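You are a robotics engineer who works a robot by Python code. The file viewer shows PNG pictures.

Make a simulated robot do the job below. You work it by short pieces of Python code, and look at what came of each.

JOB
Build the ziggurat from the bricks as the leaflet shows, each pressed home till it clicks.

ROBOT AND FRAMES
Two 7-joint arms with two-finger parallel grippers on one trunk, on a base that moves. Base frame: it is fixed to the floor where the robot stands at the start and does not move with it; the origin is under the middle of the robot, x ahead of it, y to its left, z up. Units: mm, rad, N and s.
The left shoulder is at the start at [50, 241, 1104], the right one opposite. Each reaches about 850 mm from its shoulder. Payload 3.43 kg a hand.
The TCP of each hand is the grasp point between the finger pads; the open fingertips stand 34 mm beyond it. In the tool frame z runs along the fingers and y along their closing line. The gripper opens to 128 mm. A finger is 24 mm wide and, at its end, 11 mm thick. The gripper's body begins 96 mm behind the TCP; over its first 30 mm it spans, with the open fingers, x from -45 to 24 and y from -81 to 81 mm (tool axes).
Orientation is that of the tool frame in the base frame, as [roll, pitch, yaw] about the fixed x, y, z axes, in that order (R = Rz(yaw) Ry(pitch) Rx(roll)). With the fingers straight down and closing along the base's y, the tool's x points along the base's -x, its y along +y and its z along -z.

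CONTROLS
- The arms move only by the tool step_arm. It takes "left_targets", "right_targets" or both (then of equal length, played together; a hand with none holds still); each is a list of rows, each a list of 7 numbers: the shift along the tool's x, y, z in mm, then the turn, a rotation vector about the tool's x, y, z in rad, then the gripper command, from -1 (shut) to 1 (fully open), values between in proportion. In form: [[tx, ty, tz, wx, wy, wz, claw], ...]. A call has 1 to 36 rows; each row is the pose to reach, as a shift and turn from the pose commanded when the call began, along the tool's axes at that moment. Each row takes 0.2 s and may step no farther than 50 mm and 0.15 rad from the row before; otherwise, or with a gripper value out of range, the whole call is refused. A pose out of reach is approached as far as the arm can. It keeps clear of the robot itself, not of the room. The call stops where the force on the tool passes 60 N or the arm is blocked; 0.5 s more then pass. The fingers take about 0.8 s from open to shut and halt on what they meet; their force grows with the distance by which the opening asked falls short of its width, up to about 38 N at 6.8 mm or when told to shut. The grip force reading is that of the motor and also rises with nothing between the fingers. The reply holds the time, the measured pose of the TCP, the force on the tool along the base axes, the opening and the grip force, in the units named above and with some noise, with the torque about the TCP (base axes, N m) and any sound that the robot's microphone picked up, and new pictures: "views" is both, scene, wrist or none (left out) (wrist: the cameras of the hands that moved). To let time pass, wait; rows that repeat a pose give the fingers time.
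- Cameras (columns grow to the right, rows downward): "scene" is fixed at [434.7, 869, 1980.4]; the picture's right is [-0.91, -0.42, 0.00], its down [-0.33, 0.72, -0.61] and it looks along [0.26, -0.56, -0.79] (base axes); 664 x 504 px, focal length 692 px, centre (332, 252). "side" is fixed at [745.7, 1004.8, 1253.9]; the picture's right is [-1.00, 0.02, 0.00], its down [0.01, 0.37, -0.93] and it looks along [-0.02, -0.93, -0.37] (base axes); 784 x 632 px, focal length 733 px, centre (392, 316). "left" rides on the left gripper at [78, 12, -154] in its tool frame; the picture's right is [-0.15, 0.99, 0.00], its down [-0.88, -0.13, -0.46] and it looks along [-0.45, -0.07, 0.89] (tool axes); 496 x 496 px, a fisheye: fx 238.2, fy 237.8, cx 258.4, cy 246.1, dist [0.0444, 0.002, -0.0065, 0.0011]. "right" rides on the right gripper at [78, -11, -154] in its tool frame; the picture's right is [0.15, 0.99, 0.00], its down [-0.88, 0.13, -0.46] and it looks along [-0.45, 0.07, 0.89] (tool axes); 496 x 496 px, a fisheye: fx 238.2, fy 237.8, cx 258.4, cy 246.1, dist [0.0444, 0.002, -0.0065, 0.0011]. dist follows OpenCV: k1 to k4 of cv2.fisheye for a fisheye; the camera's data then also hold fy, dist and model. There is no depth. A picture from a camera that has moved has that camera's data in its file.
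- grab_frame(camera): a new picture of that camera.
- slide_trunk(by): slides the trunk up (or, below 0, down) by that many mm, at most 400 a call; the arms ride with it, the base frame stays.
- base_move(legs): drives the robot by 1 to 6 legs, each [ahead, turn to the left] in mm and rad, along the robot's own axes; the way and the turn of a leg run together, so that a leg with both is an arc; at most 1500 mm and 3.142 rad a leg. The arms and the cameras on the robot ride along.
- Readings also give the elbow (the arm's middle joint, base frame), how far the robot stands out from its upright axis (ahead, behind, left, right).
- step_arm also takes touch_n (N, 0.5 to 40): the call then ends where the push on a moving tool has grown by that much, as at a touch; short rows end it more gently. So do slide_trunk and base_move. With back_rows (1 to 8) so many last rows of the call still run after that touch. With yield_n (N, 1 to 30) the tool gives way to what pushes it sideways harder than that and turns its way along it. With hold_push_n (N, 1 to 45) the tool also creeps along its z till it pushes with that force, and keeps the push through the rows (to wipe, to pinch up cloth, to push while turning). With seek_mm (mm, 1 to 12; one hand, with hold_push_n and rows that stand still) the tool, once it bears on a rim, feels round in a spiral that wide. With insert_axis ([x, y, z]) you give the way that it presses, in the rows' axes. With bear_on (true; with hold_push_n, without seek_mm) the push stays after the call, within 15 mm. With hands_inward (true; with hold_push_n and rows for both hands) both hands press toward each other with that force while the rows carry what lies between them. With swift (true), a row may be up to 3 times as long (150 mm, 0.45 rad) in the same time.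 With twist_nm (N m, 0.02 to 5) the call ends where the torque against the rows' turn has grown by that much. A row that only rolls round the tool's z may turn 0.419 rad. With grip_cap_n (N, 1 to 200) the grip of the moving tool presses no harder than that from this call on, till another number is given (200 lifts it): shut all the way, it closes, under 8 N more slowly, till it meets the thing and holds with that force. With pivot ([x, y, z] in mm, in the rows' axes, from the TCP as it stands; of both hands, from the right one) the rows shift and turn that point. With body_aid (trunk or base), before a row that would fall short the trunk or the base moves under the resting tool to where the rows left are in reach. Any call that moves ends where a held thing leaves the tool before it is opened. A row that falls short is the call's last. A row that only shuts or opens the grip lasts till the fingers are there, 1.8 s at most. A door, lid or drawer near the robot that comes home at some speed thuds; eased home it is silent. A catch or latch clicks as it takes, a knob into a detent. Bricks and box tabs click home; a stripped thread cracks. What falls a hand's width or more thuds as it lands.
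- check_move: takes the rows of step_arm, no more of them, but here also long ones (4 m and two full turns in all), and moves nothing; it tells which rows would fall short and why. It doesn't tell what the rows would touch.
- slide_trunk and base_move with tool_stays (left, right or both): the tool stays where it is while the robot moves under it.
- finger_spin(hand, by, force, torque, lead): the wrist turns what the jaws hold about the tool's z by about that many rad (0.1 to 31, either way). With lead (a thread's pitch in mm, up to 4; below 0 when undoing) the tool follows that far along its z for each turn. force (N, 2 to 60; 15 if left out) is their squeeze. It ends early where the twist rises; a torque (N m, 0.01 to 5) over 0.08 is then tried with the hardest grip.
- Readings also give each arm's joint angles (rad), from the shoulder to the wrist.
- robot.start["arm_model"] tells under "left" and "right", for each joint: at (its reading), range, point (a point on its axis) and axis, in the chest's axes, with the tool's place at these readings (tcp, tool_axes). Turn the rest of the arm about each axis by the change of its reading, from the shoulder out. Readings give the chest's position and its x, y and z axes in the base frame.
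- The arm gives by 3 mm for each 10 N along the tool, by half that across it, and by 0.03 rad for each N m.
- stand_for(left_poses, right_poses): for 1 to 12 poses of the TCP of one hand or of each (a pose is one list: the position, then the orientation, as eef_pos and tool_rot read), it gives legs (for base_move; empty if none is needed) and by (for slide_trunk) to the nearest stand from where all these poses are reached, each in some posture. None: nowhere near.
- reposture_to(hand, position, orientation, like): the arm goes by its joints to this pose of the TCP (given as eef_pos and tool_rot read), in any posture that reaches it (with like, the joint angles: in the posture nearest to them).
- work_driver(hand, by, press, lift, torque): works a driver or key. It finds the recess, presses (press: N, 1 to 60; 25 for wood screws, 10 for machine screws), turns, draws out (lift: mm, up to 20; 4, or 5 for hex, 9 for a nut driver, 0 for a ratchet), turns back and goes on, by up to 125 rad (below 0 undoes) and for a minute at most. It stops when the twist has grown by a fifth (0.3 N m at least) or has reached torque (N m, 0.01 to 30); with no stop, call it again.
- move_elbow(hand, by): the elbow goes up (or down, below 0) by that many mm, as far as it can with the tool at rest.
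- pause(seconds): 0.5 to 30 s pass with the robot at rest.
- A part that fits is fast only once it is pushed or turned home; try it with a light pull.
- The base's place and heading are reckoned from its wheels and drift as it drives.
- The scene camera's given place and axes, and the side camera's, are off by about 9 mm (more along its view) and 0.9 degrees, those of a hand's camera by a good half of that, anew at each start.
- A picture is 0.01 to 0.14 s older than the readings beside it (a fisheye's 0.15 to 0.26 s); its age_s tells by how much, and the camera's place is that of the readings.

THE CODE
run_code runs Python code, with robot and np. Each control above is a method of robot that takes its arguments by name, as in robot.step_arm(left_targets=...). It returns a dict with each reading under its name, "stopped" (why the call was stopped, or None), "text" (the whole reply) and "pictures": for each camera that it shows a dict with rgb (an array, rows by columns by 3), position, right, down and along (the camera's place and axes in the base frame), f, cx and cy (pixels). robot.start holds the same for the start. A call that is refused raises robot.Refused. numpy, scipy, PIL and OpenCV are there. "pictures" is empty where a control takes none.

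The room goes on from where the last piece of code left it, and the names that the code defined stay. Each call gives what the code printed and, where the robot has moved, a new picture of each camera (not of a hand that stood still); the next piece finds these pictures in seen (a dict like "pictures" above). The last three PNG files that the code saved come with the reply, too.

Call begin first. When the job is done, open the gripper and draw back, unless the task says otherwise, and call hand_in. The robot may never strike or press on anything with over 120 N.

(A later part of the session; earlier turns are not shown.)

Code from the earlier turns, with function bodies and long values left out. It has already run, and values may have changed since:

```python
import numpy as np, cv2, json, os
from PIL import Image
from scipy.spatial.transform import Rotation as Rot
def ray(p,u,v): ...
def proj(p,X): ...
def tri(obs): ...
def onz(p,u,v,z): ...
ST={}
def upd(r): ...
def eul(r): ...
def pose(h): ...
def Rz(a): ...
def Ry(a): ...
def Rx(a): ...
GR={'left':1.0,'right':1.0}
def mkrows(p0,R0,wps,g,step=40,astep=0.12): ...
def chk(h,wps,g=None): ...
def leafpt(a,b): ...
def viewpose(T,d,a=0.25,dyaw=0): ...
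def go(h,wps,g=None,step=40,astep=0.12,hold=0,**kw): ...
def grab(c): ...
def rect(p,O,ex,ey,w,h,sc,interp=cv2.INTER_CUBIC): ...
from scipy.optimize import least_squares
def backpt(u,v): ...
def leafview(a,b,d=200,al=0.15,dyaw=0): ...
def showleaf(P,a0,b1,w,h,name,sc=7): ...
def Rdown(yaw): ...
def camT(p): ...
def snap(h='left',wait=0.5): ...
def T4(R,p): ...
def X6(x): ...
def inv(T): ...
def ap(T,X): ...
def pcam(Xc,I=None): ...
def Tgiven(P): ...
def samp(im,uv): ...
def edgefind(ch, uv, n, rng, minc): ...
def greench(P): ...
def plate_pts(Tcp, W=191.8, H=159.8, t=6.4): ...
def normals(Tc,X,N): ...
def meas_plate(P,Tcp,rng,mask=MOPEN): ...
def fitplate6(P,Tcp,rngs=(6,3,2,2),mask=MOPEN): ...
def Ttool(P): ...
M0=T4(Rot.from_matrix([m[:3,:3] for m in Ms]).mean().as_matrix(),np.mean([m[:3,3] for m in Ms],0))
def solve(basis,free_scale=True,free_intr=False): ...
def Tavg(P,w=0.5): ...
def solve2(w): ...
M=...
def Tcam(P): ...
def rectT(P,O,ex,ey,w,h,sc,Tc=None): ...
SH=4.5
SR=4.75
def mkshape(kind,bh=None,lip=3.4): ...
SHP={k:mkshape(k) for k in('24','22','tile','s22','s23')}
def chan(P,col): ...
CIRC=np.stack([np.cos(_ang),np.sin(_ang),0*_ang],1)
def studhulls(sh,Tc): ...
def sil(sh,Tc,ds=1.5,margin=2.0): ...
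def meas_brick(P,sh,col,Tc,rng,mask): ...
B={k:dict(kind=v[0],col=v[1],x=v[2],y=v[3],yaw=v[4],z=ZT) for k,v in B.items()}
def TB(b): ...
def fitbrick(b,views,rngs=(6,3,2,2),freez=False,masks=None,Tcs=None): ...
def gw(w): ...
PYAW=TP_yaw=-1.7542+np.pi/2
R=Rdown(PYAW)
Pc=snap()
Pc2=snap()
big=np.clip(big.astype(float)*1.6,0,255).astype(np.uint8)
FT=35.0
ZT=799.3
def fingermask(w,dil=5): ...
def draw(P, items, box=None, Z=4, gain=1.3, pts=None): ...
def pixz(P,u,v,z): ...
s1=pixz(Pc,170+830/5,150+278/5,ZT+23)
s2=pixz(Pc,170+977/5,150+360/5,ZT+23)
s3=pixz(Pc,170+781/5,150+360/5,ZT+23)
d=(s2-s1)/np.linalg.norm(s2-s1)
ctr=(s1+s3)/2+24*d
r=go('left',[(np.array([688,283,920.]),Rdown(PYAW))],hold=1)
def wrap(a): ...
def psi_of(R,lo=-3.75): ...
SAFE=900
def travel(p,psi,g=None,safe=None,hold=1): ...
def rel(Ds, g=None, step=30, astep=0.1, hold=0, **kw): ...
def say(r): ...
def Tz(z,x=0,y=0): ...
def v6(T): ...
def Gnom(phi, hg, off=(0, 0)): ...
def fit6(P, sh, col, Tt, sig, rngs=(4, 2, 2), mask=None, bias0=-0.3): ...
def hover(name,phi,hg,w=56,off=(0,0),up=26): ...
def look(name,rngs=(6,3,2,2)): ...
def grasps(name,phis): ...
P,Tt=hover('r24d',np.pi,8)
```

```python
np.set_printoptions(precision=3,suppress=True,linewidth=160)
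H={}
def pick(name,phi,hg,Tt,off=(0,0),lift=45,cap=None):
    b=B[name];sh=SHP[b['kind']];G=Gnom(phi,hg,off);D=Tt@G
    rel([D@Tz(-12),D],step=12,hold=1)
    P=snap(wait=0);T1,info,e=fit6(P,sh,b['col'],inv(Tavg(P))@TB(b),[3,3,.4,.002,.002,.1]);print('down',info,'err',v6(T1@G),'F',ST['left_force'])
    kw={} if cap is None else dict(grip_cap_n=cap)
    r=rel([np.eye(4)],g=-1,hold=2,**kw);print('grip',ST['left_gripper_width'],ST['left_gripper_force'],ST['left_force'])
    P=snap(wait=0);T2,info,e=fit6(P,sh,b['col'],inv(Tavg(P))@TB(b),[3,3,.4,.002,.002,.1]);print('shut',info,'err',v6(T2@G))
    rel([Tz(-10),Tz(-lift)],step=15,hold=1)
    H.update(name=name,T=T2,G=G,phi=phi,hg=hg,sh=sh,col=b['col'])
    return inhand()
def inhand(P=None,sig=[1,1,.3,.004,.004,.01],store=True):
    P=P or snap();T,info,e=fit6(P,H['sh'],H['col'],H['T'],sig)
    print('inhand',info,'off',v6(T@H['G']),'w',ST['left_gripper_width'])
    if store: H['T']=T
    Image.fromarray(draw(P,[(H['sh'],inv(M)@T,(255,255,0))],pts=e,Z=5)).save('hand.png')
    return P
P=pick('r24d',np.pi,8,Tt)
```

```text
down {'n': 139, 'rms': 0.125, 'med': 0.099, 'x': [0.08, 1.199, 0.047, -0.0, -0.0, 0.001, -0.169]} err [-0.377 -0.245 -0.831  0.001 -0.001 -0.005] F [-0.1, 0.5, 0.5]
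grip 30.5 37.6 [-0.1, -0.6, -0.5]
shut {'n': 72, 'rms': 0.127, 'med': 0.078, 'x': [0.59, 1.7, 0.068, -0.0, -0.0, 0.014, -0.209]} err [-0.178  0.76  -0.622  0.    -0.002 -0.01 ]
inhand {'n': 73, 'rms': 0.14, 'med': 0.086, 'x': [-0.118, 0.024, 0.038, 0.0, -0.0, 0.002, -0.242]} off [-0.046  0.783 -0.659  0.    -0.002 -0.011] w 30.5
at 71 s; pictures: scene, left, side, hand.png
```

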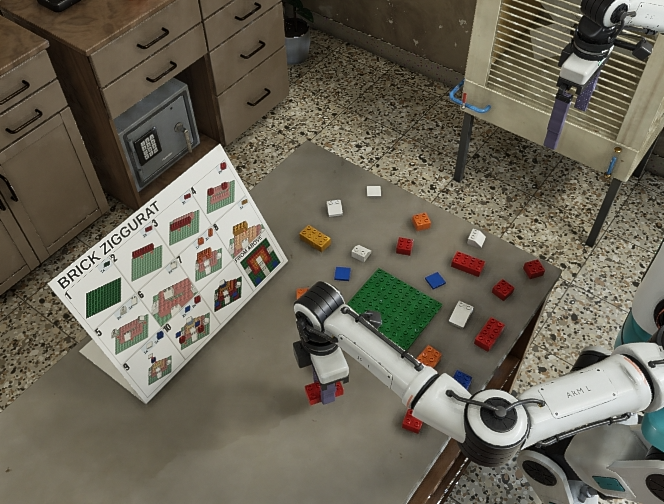

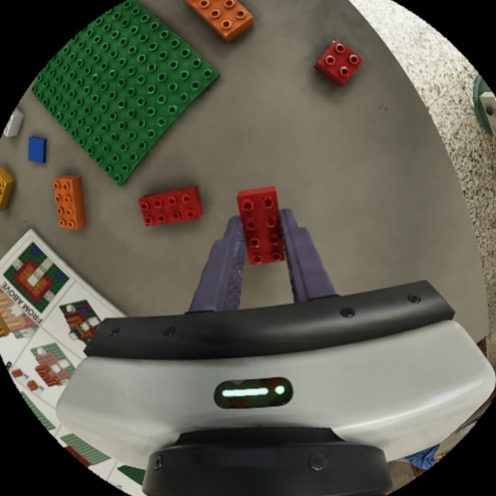

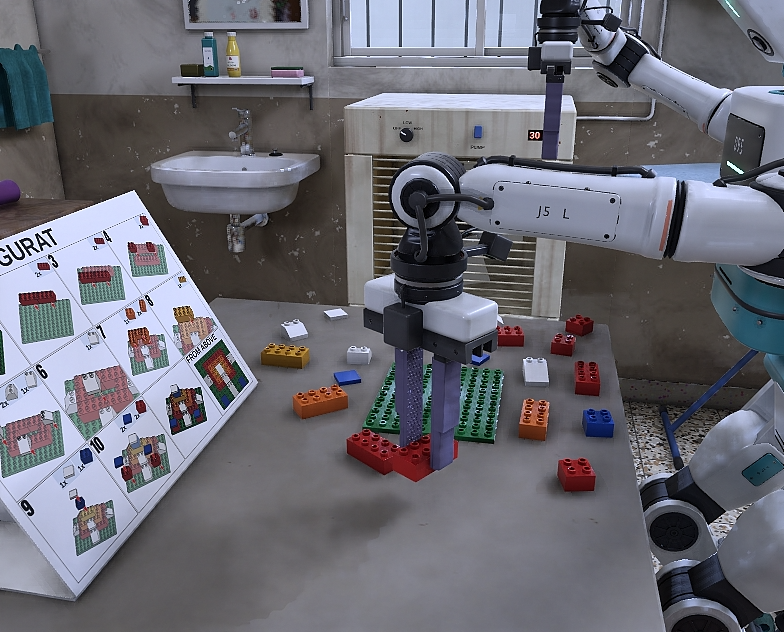

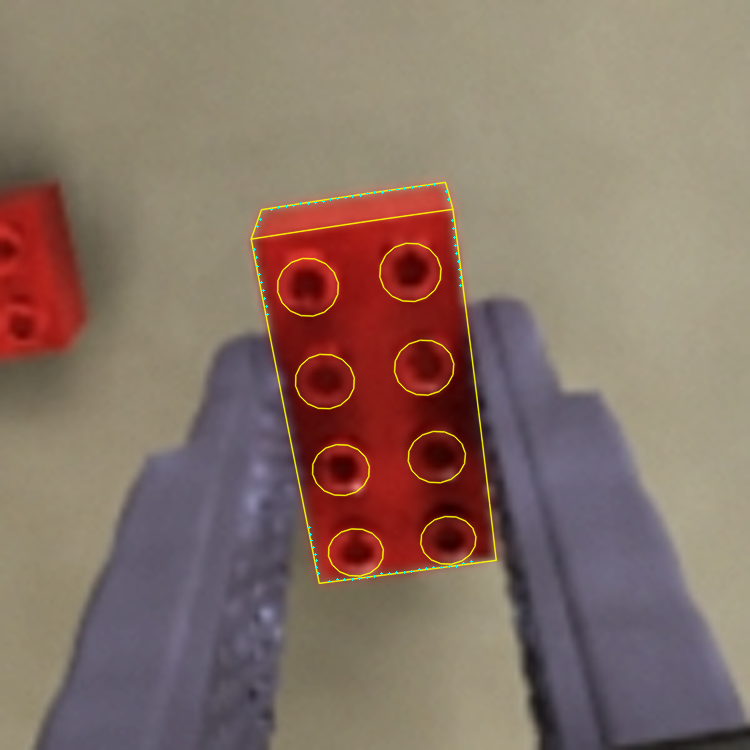

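```python
TP=T4(Rz(-1.7542),[682.8,137.7,805.4])
PLACED=[]
PLSH=dict(mkshape('tile'));PLSH['V']=PLSH['V']*[95.9/15.9,79.9/15.9,1]-[0,0,6.4]
PLSH['studs']=np.array([(16*i-88,16*j-72,0.) for i in range(12) for j in range(10)])
def hullmask(m,sh,Tc):
    X=sh['V']
    if len(sh['studs']): X=np.r_[X,np.concatenate([s_+CIRC[::2]*SR+[0,0,SH] for s_ in sh['studs']])]
    cv2.fillConvexPoly(m,cv2.convexHull(pcam(ap(Tc,X)).round().astype(np.int32)),1)
def platemask(P,Tpt,held=True):
    m=np.zeros((496,496),np.uint8);Mi=inv(M)
    if held and H: hullmask(m,H['sh'],Mi@H['T'])
    for (nm,sh,col,T) in PLACED: hullmask(m,sh,Mi@Tpt@T)
    m=cv2.dilate(m,np.ones((7,7),np.uint8))|fingermask(P['w'],7)
    yy,xx=np.mgrid[:496,:496];m[np.hypot(xx-258,yy-246)>258]=1
    return m
def fitplate(P,held=True,rngs=(5,2,2),sig=(10,10,.5,.002,.002,.1),update=True):
    global TP
    T0=inv(Tavg(P))@TP;Mi=inv(M);x=np.zeros(7);x[6]=-.25;sig=np.array(sig,float)
    for rng in rngs:
        m=platemask(P,T0@X6(x),held)
        X,N,e,n=meas_plate(P,Mi@T0@X6(x),rng,m)
        # drop samples where studs stand over the edge
        c=inv(Mi@T0@X6(x))[:3,3];out=((X-c)*N).sum(1)/c[2];ok=out<0.68;X,N,e,n=X[ok],N[ok],e[ok],n[ok]
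        f=lambda x:((pcam(ap(Mi@T0@X6(x),X))-e)*n).sum(1)+x[6]
        def F(x):
            r=f(x);r=np.sign(r)*np.sqrt(.5*np.log1p(r*r/.5));return np.r_[r/1.0,x[:6]/sig,(x[6]+.25)/.1]
        x=least_squares(F,x,x_scale=[1,1,1,.01,.01,.01,.2]).x
    r=f(x);T=T0@X6(x);Tw=Tavg(P)@T
    info=dict(n=[int(((N@a)>.5).sum()) for a in np.array([[1,0,0],[-1,0,0],[0,1,0],[0,-1,0]])],rms=round(float(np.sqrt(np.mean(r**2))),3),x=x.round(3).tolist())
    if update: TP=T4(Rz(np.arctan2(Tw[1,0],Tw[0,0])),[Tw[0,3],Tw[1,3],TP[2,3]])
    return T,info,e
def Ttgt(X,Y,z,yaw): return T4(Rz(yaw),[X,Y,z])
def showplate(P,T,e=None,extra=[],name='plate.png',held=True):
    Mi=inv(M);items=[(PLSH,Mi@T,(255,255,255))]+[(sh,Mi@T@Tb,(0,255,255)) for nm,sh,col,Tb in PLACED]+extra
    if held and H: items.append((H['sh'],Mi@H['T'],(255,255,0)))
    Image.fromarray(draw(P,items,box=(100,20,320,300),Z=3,pts=e)).save(name)
def carry(Tg,up):
    T=TP@Tz(up)@Tg@inv(H['T']);travel(T[:3,3],psi_of(T[:3,:3]))
def measure(Tg,refit=True):
    P=snap()
    if refit: inhand(P,sig=[.3,.3,.1,.002,.002,.004])
    T,info,e=fitplate(P);E=inv(Tg)@inv(T)@H['T'];Ep=inv(T)@H['T']
    print('plate',info,'\n   brick rel target (plate axes)',Ep[:3,3]-Tg[:3,3],'rot',Tg[:3,:3]@v6(E)[3:])
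    H['P']=P;H['Tp']=T;H['e']=e
    return T,Ep[:3,3]-Tg[:3,3],v6(E)[3:]
def align(Tg,up,dx=0,dy=0,tol=.25,it=4):
    for i in range(it):
        T,d,w=measure(Tg,refit=(i==0))
        if np.hypot(d[0]-dx,d[1]-dy)<tol and abs(w[2])<.004 and abs(d[2]-up)<1.2 and np.abs(w[:2]).max()<.006: break
        if i<it-1: rel([T@Tz(up,dx,dy)@Tg@inv(H['T'])],hold=1)
    showplate(H['P'],T,H['e']);return T,d,w
Tg=Ttgt(-32,48,0,np.pi)   # tool x along plate +X
carry(Tg,12)
T,d,w=align(Tg,9)
```

```text
inhand {'n': 72, 'rms': 0.197, 'med': 0.138, 'x': [0.096, 0.022, 0.016, -0.0, -0.0, 0.0, -0.022]} off [-0.141  0.807 -0.675  0.    -0.002 -0.012] w 30.5
plate {'n': [76, 46, 57, 92], 'rms': 0.222, 'x': [1.471, -1.261, 0.386, -0.0, 0.001, 0.0, -0.206]} 
   brick rel target (plate axes) [-1.669 -0.744  9.998] rot [ 0.004  0.007 -0.003]
plate {'n': [76, 0, 56, 92], 'rms': 0.213, 'x': [-0.191, 1.63, 0.394, -0.0, 0.0, 0.003, -0.205]} 
   brick rel target (plate axes) [0.072 0.372 9.148] rot [-0.001  0.003  0.002]
plate {'n': [76, 47, 56, 92], 'rms': 0.226, 'x': [0.225, -1.042, 0.314, -0.0, 0.001, -0.003, -0.215]} 
   brick rel target (plate axes) [-0.548 -0.383  8.615] rot [-0.001  0.001 -0.004]
plate {'n': [76, 0, 56, 92], 'rms': 0.217, 'x': [0.294, -0.267, 0.528, -0.0, 0.0, -0.001, -0.191]} 
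   brick rel target (plate axes) [ 0.865 -0.553  8.586] rot [-0.003  0.001  0.005]
at 77 s; pictures: scene, left, side, hand.png, plate.png
```

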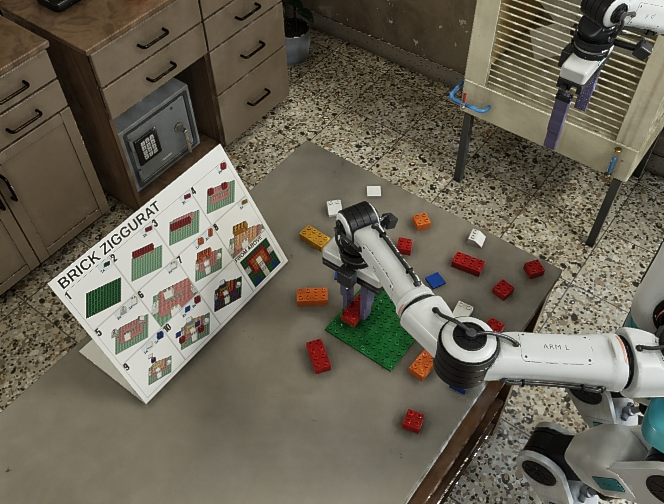

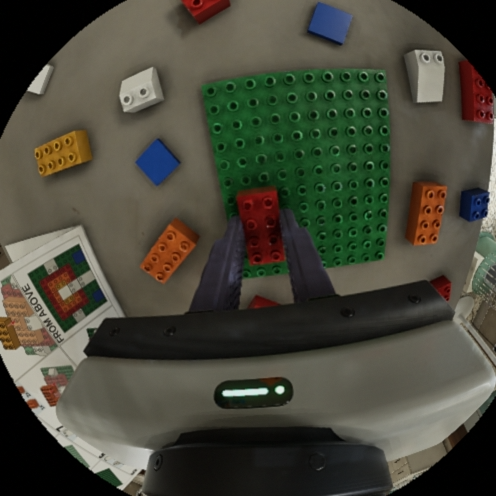

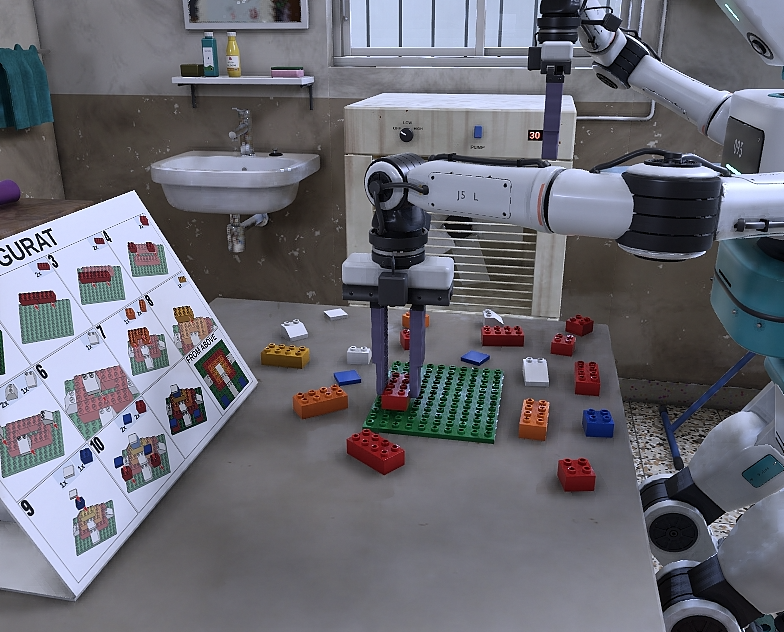

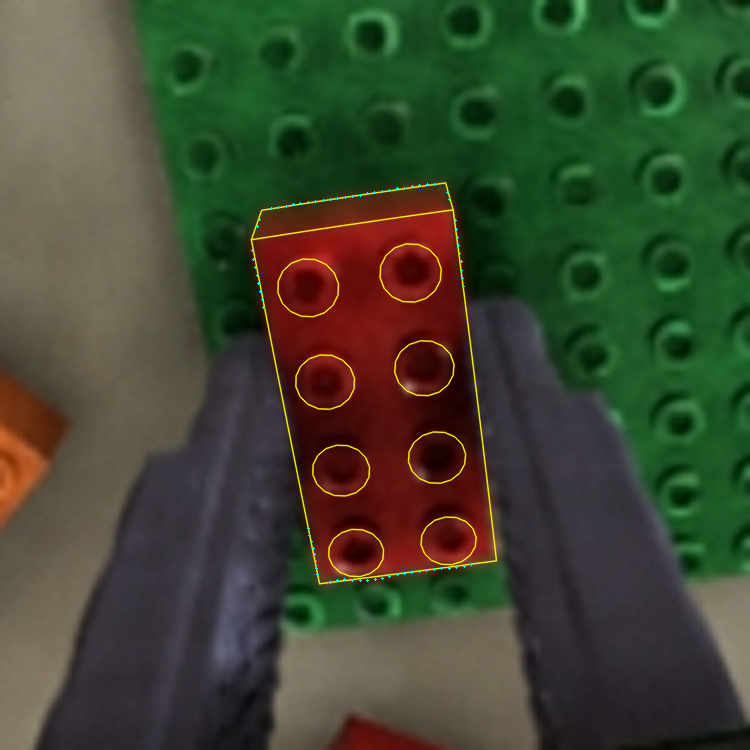

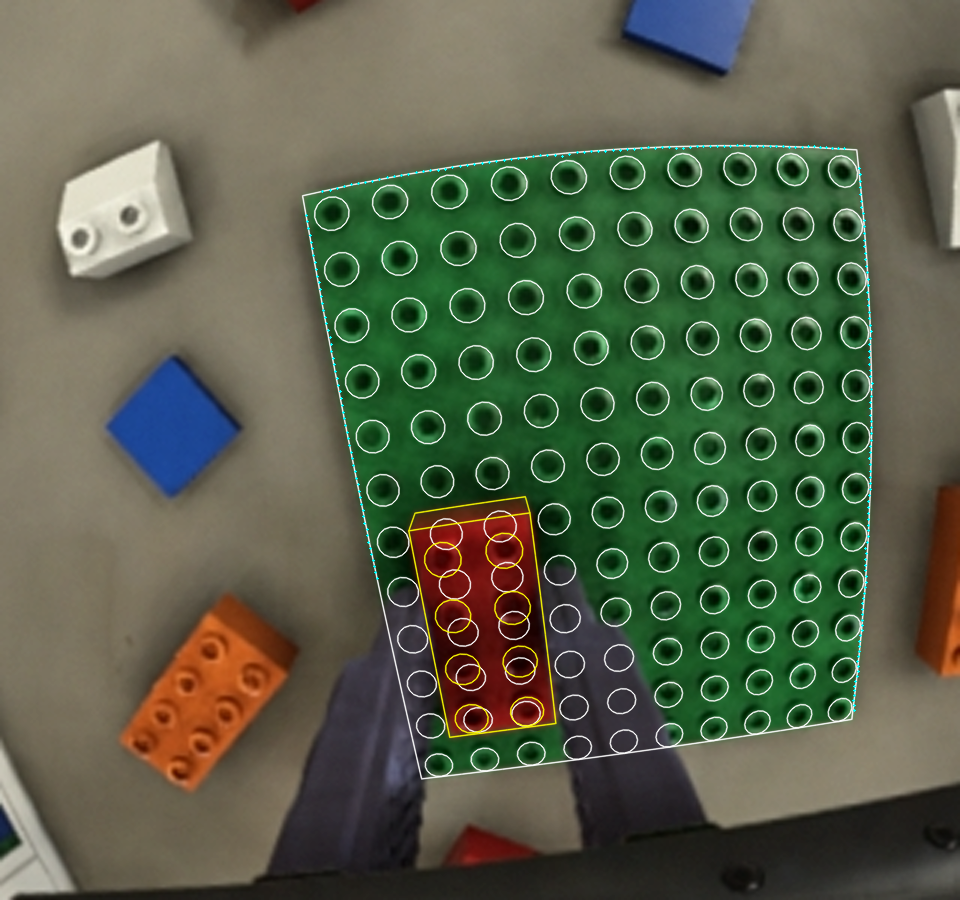

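```python
def m1(tag):
    P=snap();T,info,e=fitplate(P,update=False);Ep=inv(T)@H['T'];E=inv(Tg)@Ep
    A=inv(TP)@Ttool(P)@H['T'];Bc=inv(TP)@Tgiven(P)@inv(M0)@H['T']
    print(tag,'vis',Ep[:3,3]-Tg[:3,3],round(v6(E)[5],4),'tool',A[:3,3]-Tg[:3,3],'cam',Bc[:3,3]-Tg[:3,3],'chest',ST['chest position'],P['q'])
m1('rest');m1('rest')
for i in range(3): rel([np.eye(4)],hold=1);m1('zero')
for i in range(3): rel([Tz(0,-.4,0)],hold=1);m1('x-.4')
for i in range(3): rel([Tz(0,0,.4)],hold=1);m1('y+.4')
for i in range(2): rel([Tz(-2,0,0)],hold=1);m1('up2')
for i in range(2): rel([Tz(2,0,0)],hold=1);m1('dn2')
```

```text
rest vis [ 0.849 -0.533  8.586] 0.0048 tool [ 0.005 -0.896  9.278] cam [ 1.711 -0.1    8.927] chest [107.2, -21.8, 1084.0] [1.632, 0.674, -1.656, 1.147, 1.635, -1.55, 2.051]
rest vis [ 0.815 -0.51   8.673] 0.0046 tool [ 0.005 -0.854  9.277] cam [ 1.611 -0.102  9.029] chest [107.2, -21.8, 1084.0] [1.632, 0.674, -1.656, 1.147, 1.635, -1.55, 2.051]
zero vis [ 0.816 -0.531  8.624] 0.005 tool [ 0.005 -0.896  9.278] cam [ 1.613 -0.112  9.028] chest [107.2, -21.8, 1084.0] [1.632, 0.674, -1.656, 1.147, 1.635, -1.55, 2.051]
zero vis [ 0.816 -0.525  8.624] 0.0048 tool [ 0.005 -0.896  9.278] cam [ 1.611 -0.102  9.029] chest [107.2, -21.8, 1084.0] [1.632, 0.674, -1.656, 1.147, 1.635, -1.55, 2.051]
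zero vis [ 0.809 -0.526  8.609] 0.005 tool [ 0.005 -0.896  9.278] cam [ 1.611 -0.122  9.028] chest [107.2, -21.8, 1084.0] [1.632, 0.674, -1.656, 1.147, 1.635, -1.55, 2.051]
x-.4 vis [ 0.173 -0.393  8.58 ] 0.0045 tool [-0.907  1.274  8.678] cam [-0.227 -0.417  9.318] chest [107.2, -21.8, 1084.0] [1.632, 0.675, -1.656, 1.145, 1.635, -1.55, 2.049]
x-.4 vis [ 0.231 -0.39   8.71 ] 0.0045 tool [-0.808  1.377  8.677] cam [-0.226 -0.392  9.419] chest [107.2, -21.8, 1084.0] [1.632, 0.675, -1.656, 1.145, 1.635, -1.55, 2.049]
x-.4 vis [-0.625 -0.927  8.569] 0.0047 tool [-0.596 -0.398  9.278] cam [-1.449 -0.395  8.961] chest [107.2, -21.8, 1084.0] [1.632, 0.677, -1.656, 1.148, 1.635, -1.55, 2.049]
y+.4 vis [-0.497 -0.965  8.557] 0.0049 tool [-0.498 -0.379  9.278] cam [-1.333 -0.444  8.963] chest [107.2, -21.8, 1084.0] [1.632, 0.677, -1.656, 1.148, 1.635, -1.55, 2.049]
y+.4 vis [-0.531 -0.948  8.571] 0.0046 tool [-0.498 -0.379  9.278] cam [-1.433 -0.467  8.963] chest [107.2, -21.8, 1084.0] [1.632, 0.677, -1.656, 1.148, 1.635, -1.55, 2.049]
y+.4 vis [-0.556 -0.95   8.561] 0.0047 tool [-0.596 -0.398  9.278] cam [-1.433 -0.487  8.962] chest [107.2, -21.8, 1084.0] [1.632, 0.677, -1.656, 1.148, 1.635, -1.55, 2.049]
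up2 vis [-0.45  -1.855 11.143] 0.0045 tool [-2.041 -1.293 11.077] cam [-1.21 -1.7  12.81] chest [107.2, -21.8, 1084.0] [1.635, 0.681, -1.655, 1.155, 1.635, -1.555, 2.053]
up2 vis [-0.407 -1.827 12.937] 0.0045 tool [-1.28  -1.559 13.077] cam [-1.841 -2.16  14.295] chest [107.2, -21.8, 1084.0] [1.639, 0.681, -1.653, 1.155, 1.635, -1.559, 2.051]
dn2 vis [-0.282 -1.88  11.183] 0.0044 tool [-1.783 -1.126 11.578] cam [-1.94  -0.778 11.697] chest [107.2, -21.8, 1084.0] [1.635, 0.681, -1.653, 1.155, 1.635, -1.555, 2.053]
dn2 vis [-0.299 -1.913  9.052] 0.0046 tool [-0.654 -1.73   9.378] cam [-1.228 -1.017  9.927] chest [107.2, -21.8, 1084.0] [1.632, 0.681, -1.653, 1.155, 1.634, -1.552, 2.053]
at 92 s; pictures: scene, side
```

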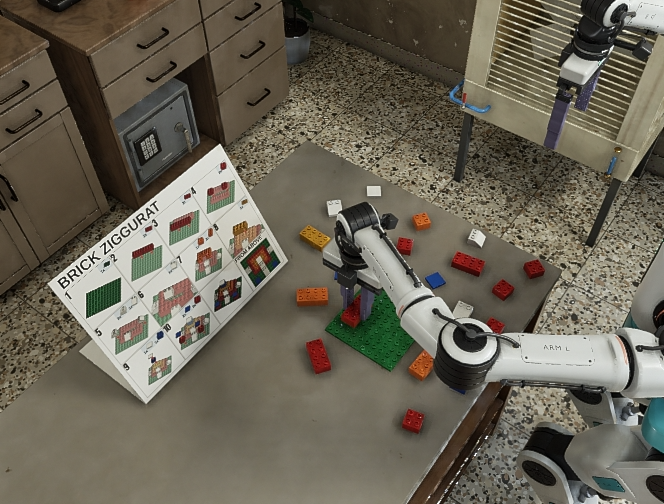

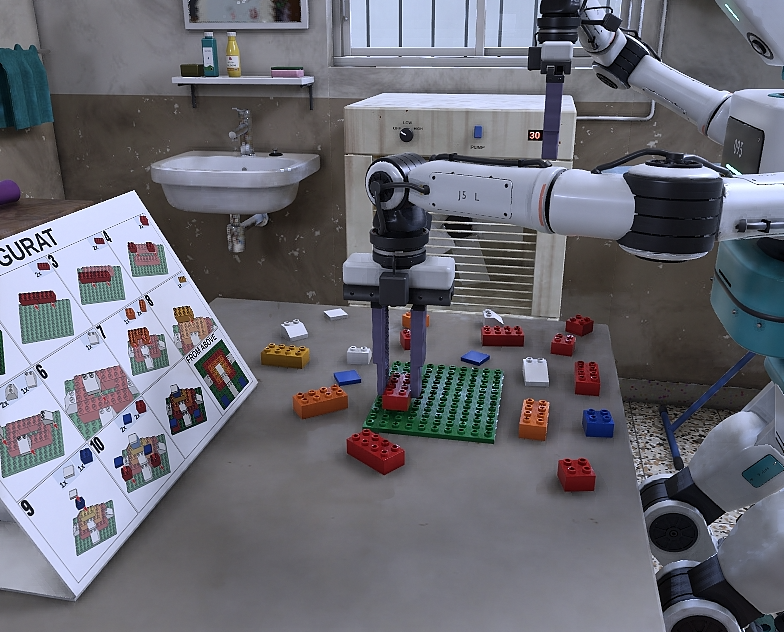

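```python
def align(Tg,up,dx=0,dy=0,tol=.45,it=5,show=True):
    # the arm lands with a small random error; estimate the commanded pose by averaging
    for i in range(it):
        T,d,w=measure(Tg,refit=False)
        if np.hypot(d[0]-dx,d[1]-dy)<tol and abs(w[2])<.006 and abs(d[2]-up)<1.2 and np.abs(w[:2]).max()<.007: break
        if i<it-1:
            D=v6(T@Tz(up,dx,dy)@Tg@inv(H['T']));k=1/(i+1) if i<2 else .5
            rel([X6(D*k)],hold=1)
    if show: showplate(H['P'],T,H['e'])
    return T,d,w
T,d,w=align(Tg,7)
r=rel([Tz(9)],step=1,touch_n=3);print(ST['left_force'],ST['left_torque'])
T,d,w=measure(Tg,refit=True);print(ST['left_mean force'],ST['left_torque'])
```

```text
plate {'n': [76, 46, 57, 92], 'rms': 0.214, 'x': [-0.662, 0.667, 0.548, -0.0, 0.001, 0.0, -0.193]} 
   brick rel target (plate axes) [-0.345 -1.893  9.199] rot [-0.002  0.     0.005]
plate {'n': [76, 0, 56, 92], 'rms': 0.213, 'x': [-0.335, -0.312, 0.446, -0.0, 0.0, 0.001, -0.2]} 
   brick rel target (plate axes) [-0.566  0.196  6.503] rot [-0.001 -0.002 -0.001]
plate {'n': [76, 0, 56, 92], 'rms': 0.211, 'x': [-0.08, -0.033, 0.43, -0.0, 0.0, 0.0, -0.202]} 
   brick rel target (plate axes) [-0.582  0.274  6.618] rot [-0.001 -0.002 -0.001]
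plate {'n': [76, 47, 56, 92], 'rms': 0.221, 'x': [-0.11, 0.417, 0.47, -0.0, 0.001, -0.002, -0.202]} 
   brick rel target (plate axes) [-0.112 -0.608  7.57 ] rot [-0.    -0.003 -0.   ]
plate {'n': [76, 0, 55, 92], 'rms': 0.23, 'x': [0.397, 0.326, 0.42, -0.0, 0.0, 0.002, -0.201]} 
   brick rel target (plate axes) [0.85  0.069 7.635] rot [-0.    -0.002 -0.002]
   >> stopped in row 7 (left hand): the force on the tool changed by as much as was asked; the commanded pose now lies on the row's line, as far along as the tool got
[0.8, -0.3, 0.1] [0.02, -0.01, -0.03]
inhand {'n': 72, 'rms': 0.19, 'med': 0.122, 'x': [-0.016, 0.002, 0.006, -0.0, 0.0, 0.0, -0.087]} off [-0.126  0.809 -0.682  0.    -0.002 -0.012] w 30.5
plate {'n': [76, 0, 55, 92], 'rms': 0.212, 'x': [0.746, -0.572, 0.305, -0.0, 0.0, 0.002, -0.216]} 
   brick rel target (plate axes) [0.097 0.19  3.335] rot [ 0.    -0.002 -0.006]
[0.04, 0.54, 0.26] [-0.01, -0.02, -0.06]
at 99 s; pictures: scene, left, side, plate.png, hand.png
```

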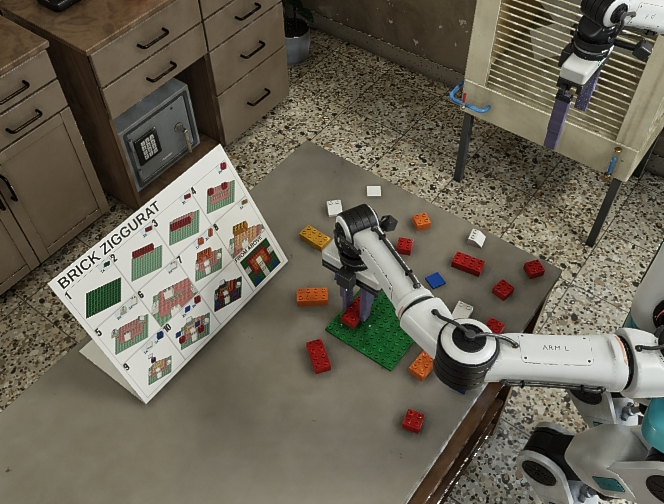

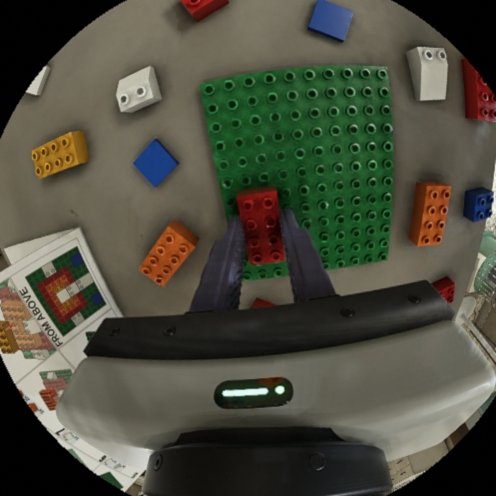

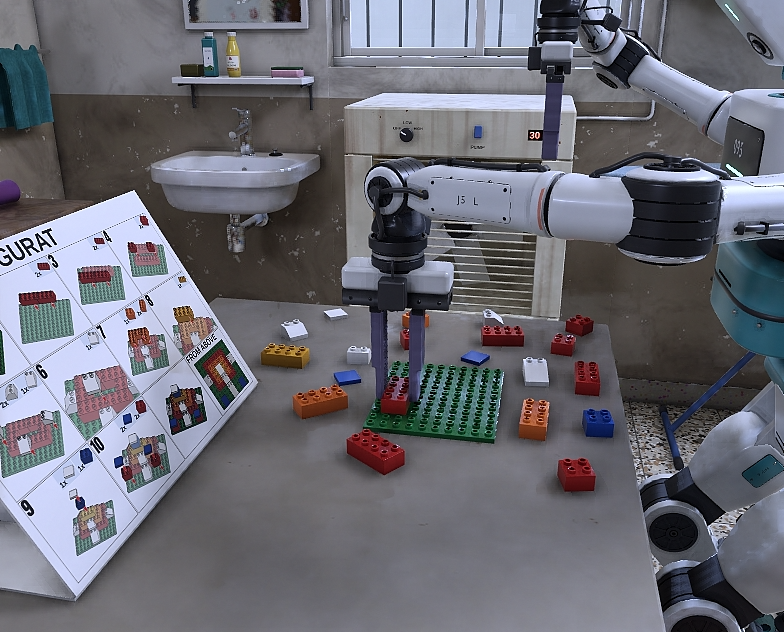

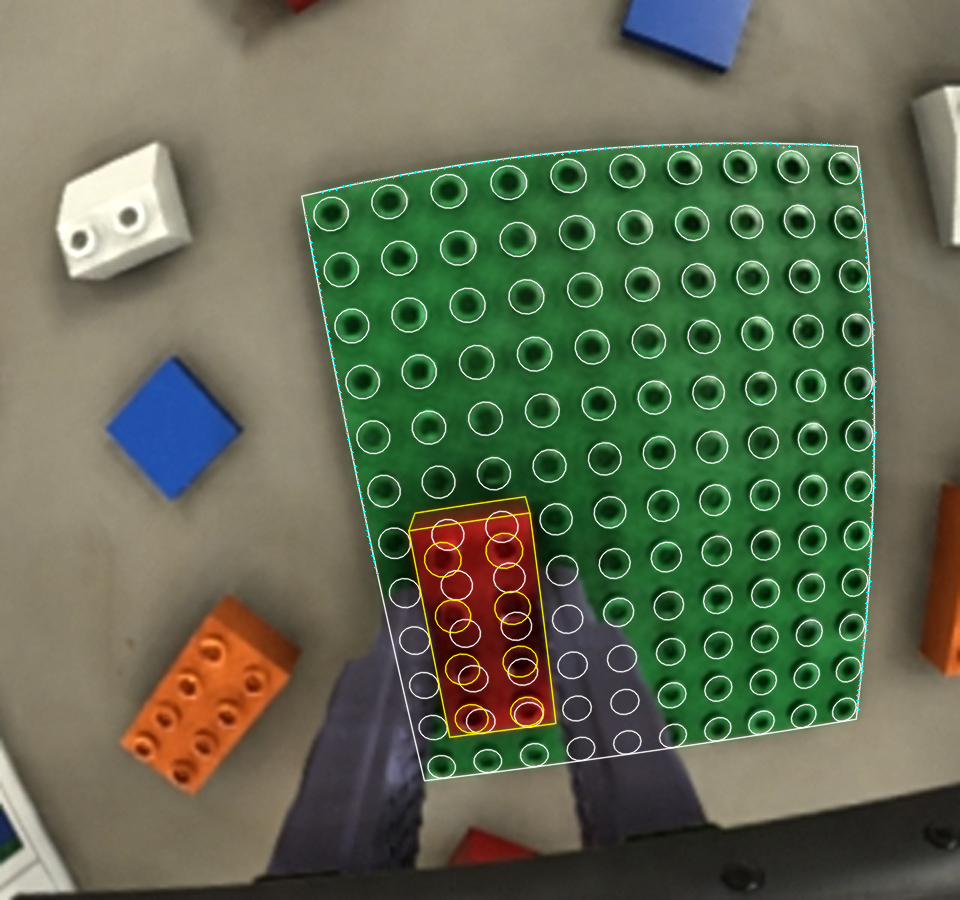

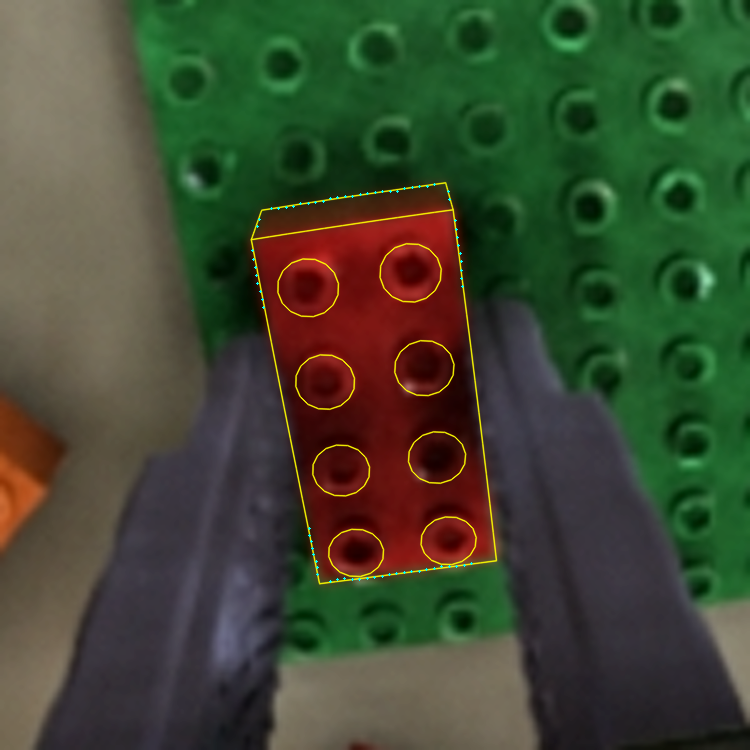

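```python
def push(n,rows=8,**kw):
    r=upd(robot.step_arm(left_targets=[[0,0,0,0,0,0,GR['left']]]*rows,hold_push_n=n,**kw));say(r)
    print('push',ST['left_force'],ST.get('left_mean force'),ST['left_eef_pos'],'w',ST['left_gripper_width']);return r
r=push(25);print(r['text'])
T,d,w=measure(Tg,refit=True);print(ST['left_mean force'],ST['left_torque'])
```

```text
>> heard: click
push [-2.7, 3.7, 25.4] [-2.79, 2.7, 17.95] [736.5, 157.6, 848.1] w 30.5
t: 100.8
left_eef_pos: [736.5, 157.6, 848.1]
left_tool_rot: [-3.137, -0.003, -1.767]
left_force: [-2.7, 3.7, 25.4]
left_mean force: [-2.79, 2.7, 17.95]
left_torque: [0.22, 0.35, 0.01]
left_gripper_width: 30.5
left_gripper_force: 38.2
left_joint angles: [1.604, 0.674, -1.642, 1.138, 1.62, -1.532, 2.037]
left_elbow: [487.2, 325.1, 1090.0]
right_eef_pos: [472.4, -267.8, 1097.1]
right_tool_rot: [3.14, 0.003, 2.941]
right_force: [0.4, 0.1, 0.5]
right_mean force: [-0.04, 0.19, 0.01]
right_torque: [-0.01, 0.0, 0.04]
right_gripper_width: 128.0
right_gripper_force: 0.0
right_joint angles: [2.019, 0.628, -1.358, 1.656, -1.133, 1.991, -1.977]
right_elbow: [306.7, -476.7, 1199.3]
left joints allow a turn about the tool's z of: [5.061, -0.873]
trunk travel left (down, up): [-256.0, 145.0]
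robot x, y, heading: [108.2, -22.4, -0.199]
stands out: [645.0, 280.0, 480.0, 475.0]
chest position: [105.6, -22.5, 1084.5]
chest axes: [[0.9802, -0.1978, 0.0028], [0.1978, 0.9802, 0.001], [-0.003, -0.0004, 1.0]]
heard: click
inhand {'n': 72, 'rms': 0.243, 'med': 0.169, 'x': [0.104, 0.017, 0.012, -0.0, 0.0, -0.0, -0.075]} off [-0.232  0.827 -0.694  0.    -0.002 -0.011] w 30.5
plate {'n': [76, 0, 55, 92], 'rms': 0.198, 'x': [0.305, 0.176, -0.067, -0.0, 0.0, -0.001, -0.251]} 
   brick rel target (plate axes) [-0.064  0.217 -0.223] rot [ 0.005 -0.002 -0.005]
[-3.49, 3.57, 25.48] [0.06, 0.08, -0.13]
at 101 s; pictures: scene, left, side, hand.png
```

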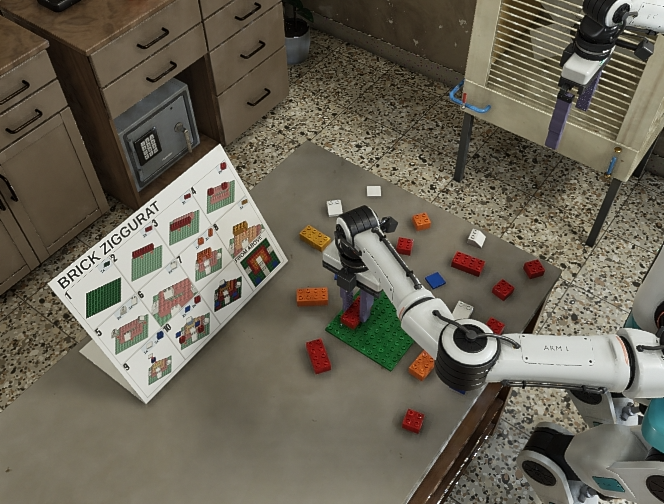

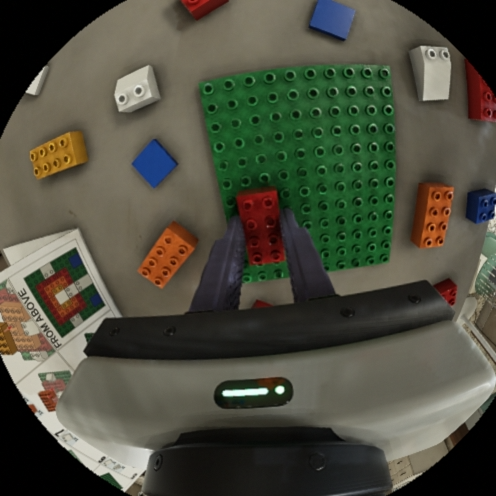

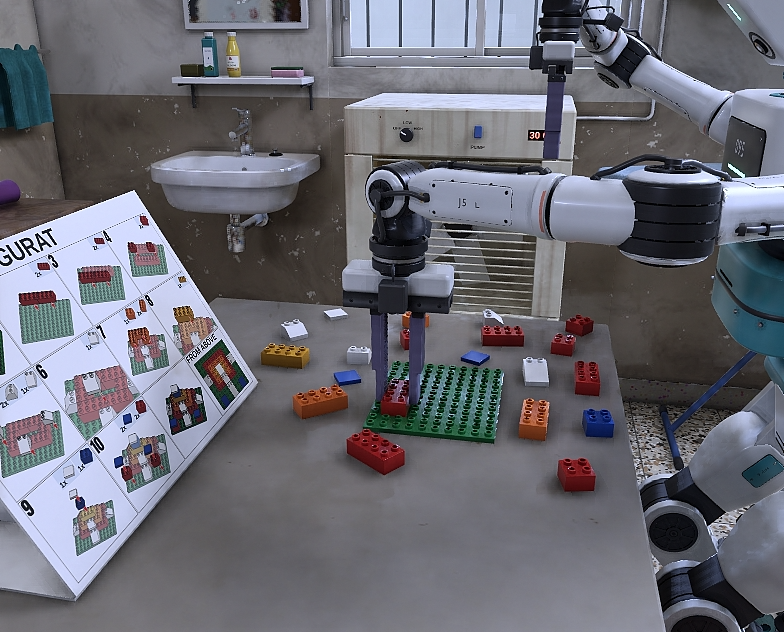

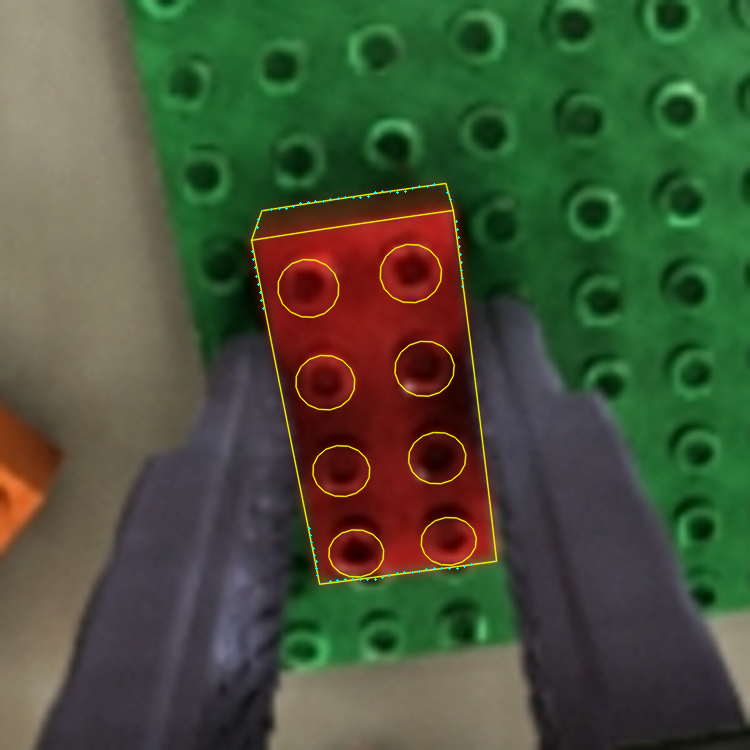

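```python
def unload(target=3):
    for i in range(5):
        upd(robot.pause(seconds=0.5));f=ST['left_mean force']
        print('  F',f,ST['left_eef_pos'])
        if f[2]<target+1.5: break
        rel([Tz(-min(4,max(.6,(f[2]-target)*.22)))],hold=0)
def release(Tg,w=42,lift=35,keep=True):
    unload()
    rel([np.eye(4)],g=gw(w),hold=3);print('open',ST['left_gripper_width'],ST['left_force'])
    rel([Tz(-12),Tz(-lift)],step=12,hold=1)
    if keep: PLACED.append((H['name'],H['sh'],H['col'],Tg));B[H['name']]['placed']=True
    H.clear()
def verify(P=None):
    P=P or snap();T,info,e=fitplate(P,held=False);print('plate',info,TP[:3,3])
    showplate(P,T,None,held=False);return P,T
release(Tg)
P,T=verify()
T2,info,e=fit6(P,SHP['24'],'red',T@Tg,[1,1,1,.01,.01,.02]);print(info)
```

```text
F [-3.53, 3.82, 24.54] [736.6, 157.6, 848.1]
  F [-5.2, 2.31, 17.57] [736.8, 157.5, 848.1]
  F [-2.64, 2.12, 12.72] [736.8, 157.5, 848.1]
  F [-2.21, 1.92, 9.03] [736.9, 157.4, 848.1]
  F [-1.54, 1.47, 5.66] [737.0, 157.3, 848.1]
open 42.5 [0.3, -0.4, -0.2]
plate {'n': [76, 45, 63, 92], 'rms': 0.19, 'x': [0.395, 0.736, 0.476, -0.0, 0.001, 0.0, -0.19]} [682.813 135.198 805.4  ]
{'n': 119, 'rms': 0.799, 'med': 0.237, 'x': [0.181, -0.07, 0.262, -0.001, 0.002, -0.003, 0.01]}
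at 109 s; pictures: scene, left, side, plate.png
```

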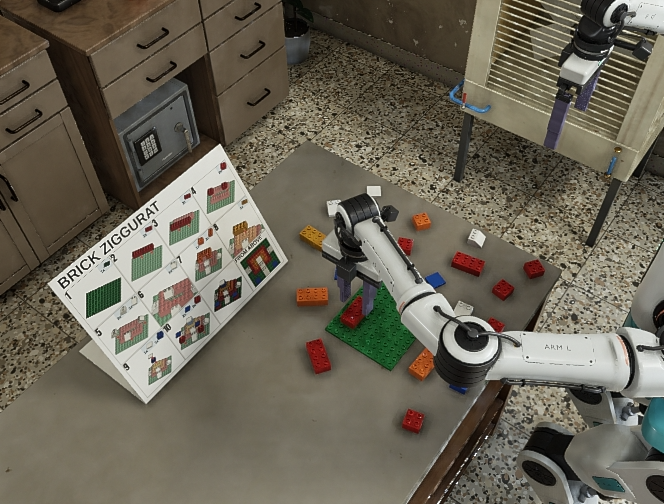

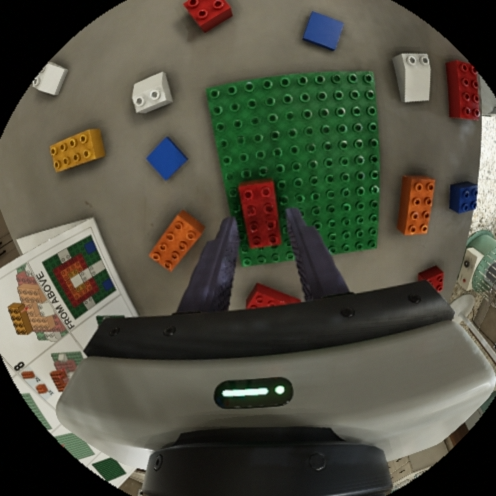

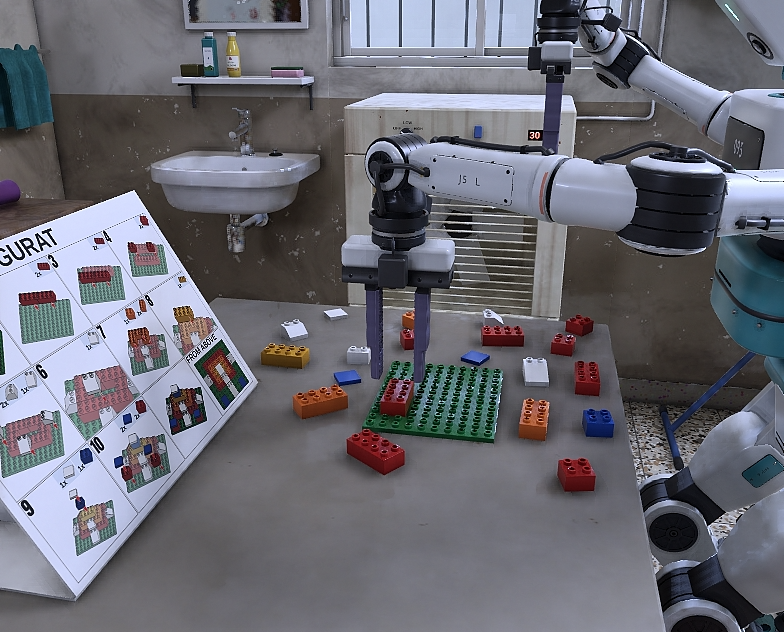

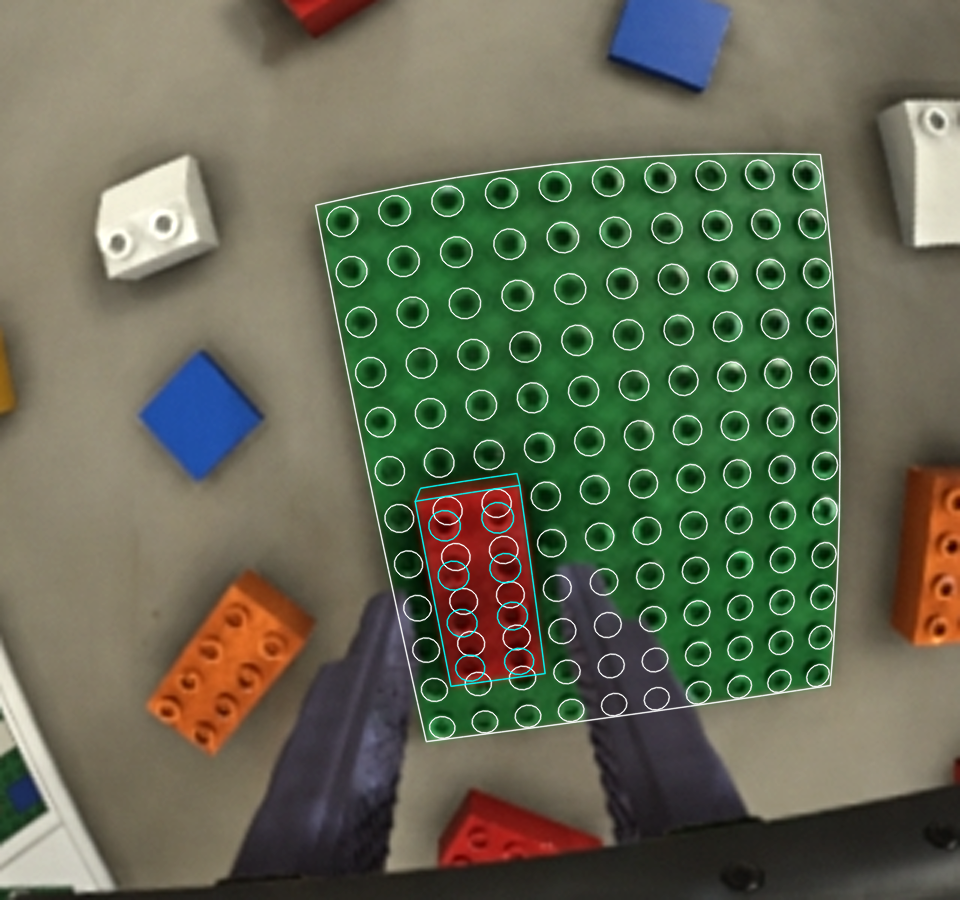

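```python
def unload(target=2):
    for i in range(5):
        upd(robot.pause(seconds=0.5));f=ST['left_mean force']
        print('  F',f,ST['left_eef_pos'])
        if f[2]<target+2.5: break
        rel([Tz(-min(9,max(.6,(f[2]-target)*.42)))],hold=0)
grasps('r24c',[0,np.pi])
P,Tt=hover('r24c',np.pi,8)
```

```text
r24c 0 psi 2.34
r24c 3.14 psi -0.8
look r24c {'n': 119, 'rms': 0.162, 'med': 0.103, 'x': [3.3, 1.243, 0.008, -0.0, 0.0, -0.0, -0.22]}
at 114 s; pictures: scene, left, side, look.png
```

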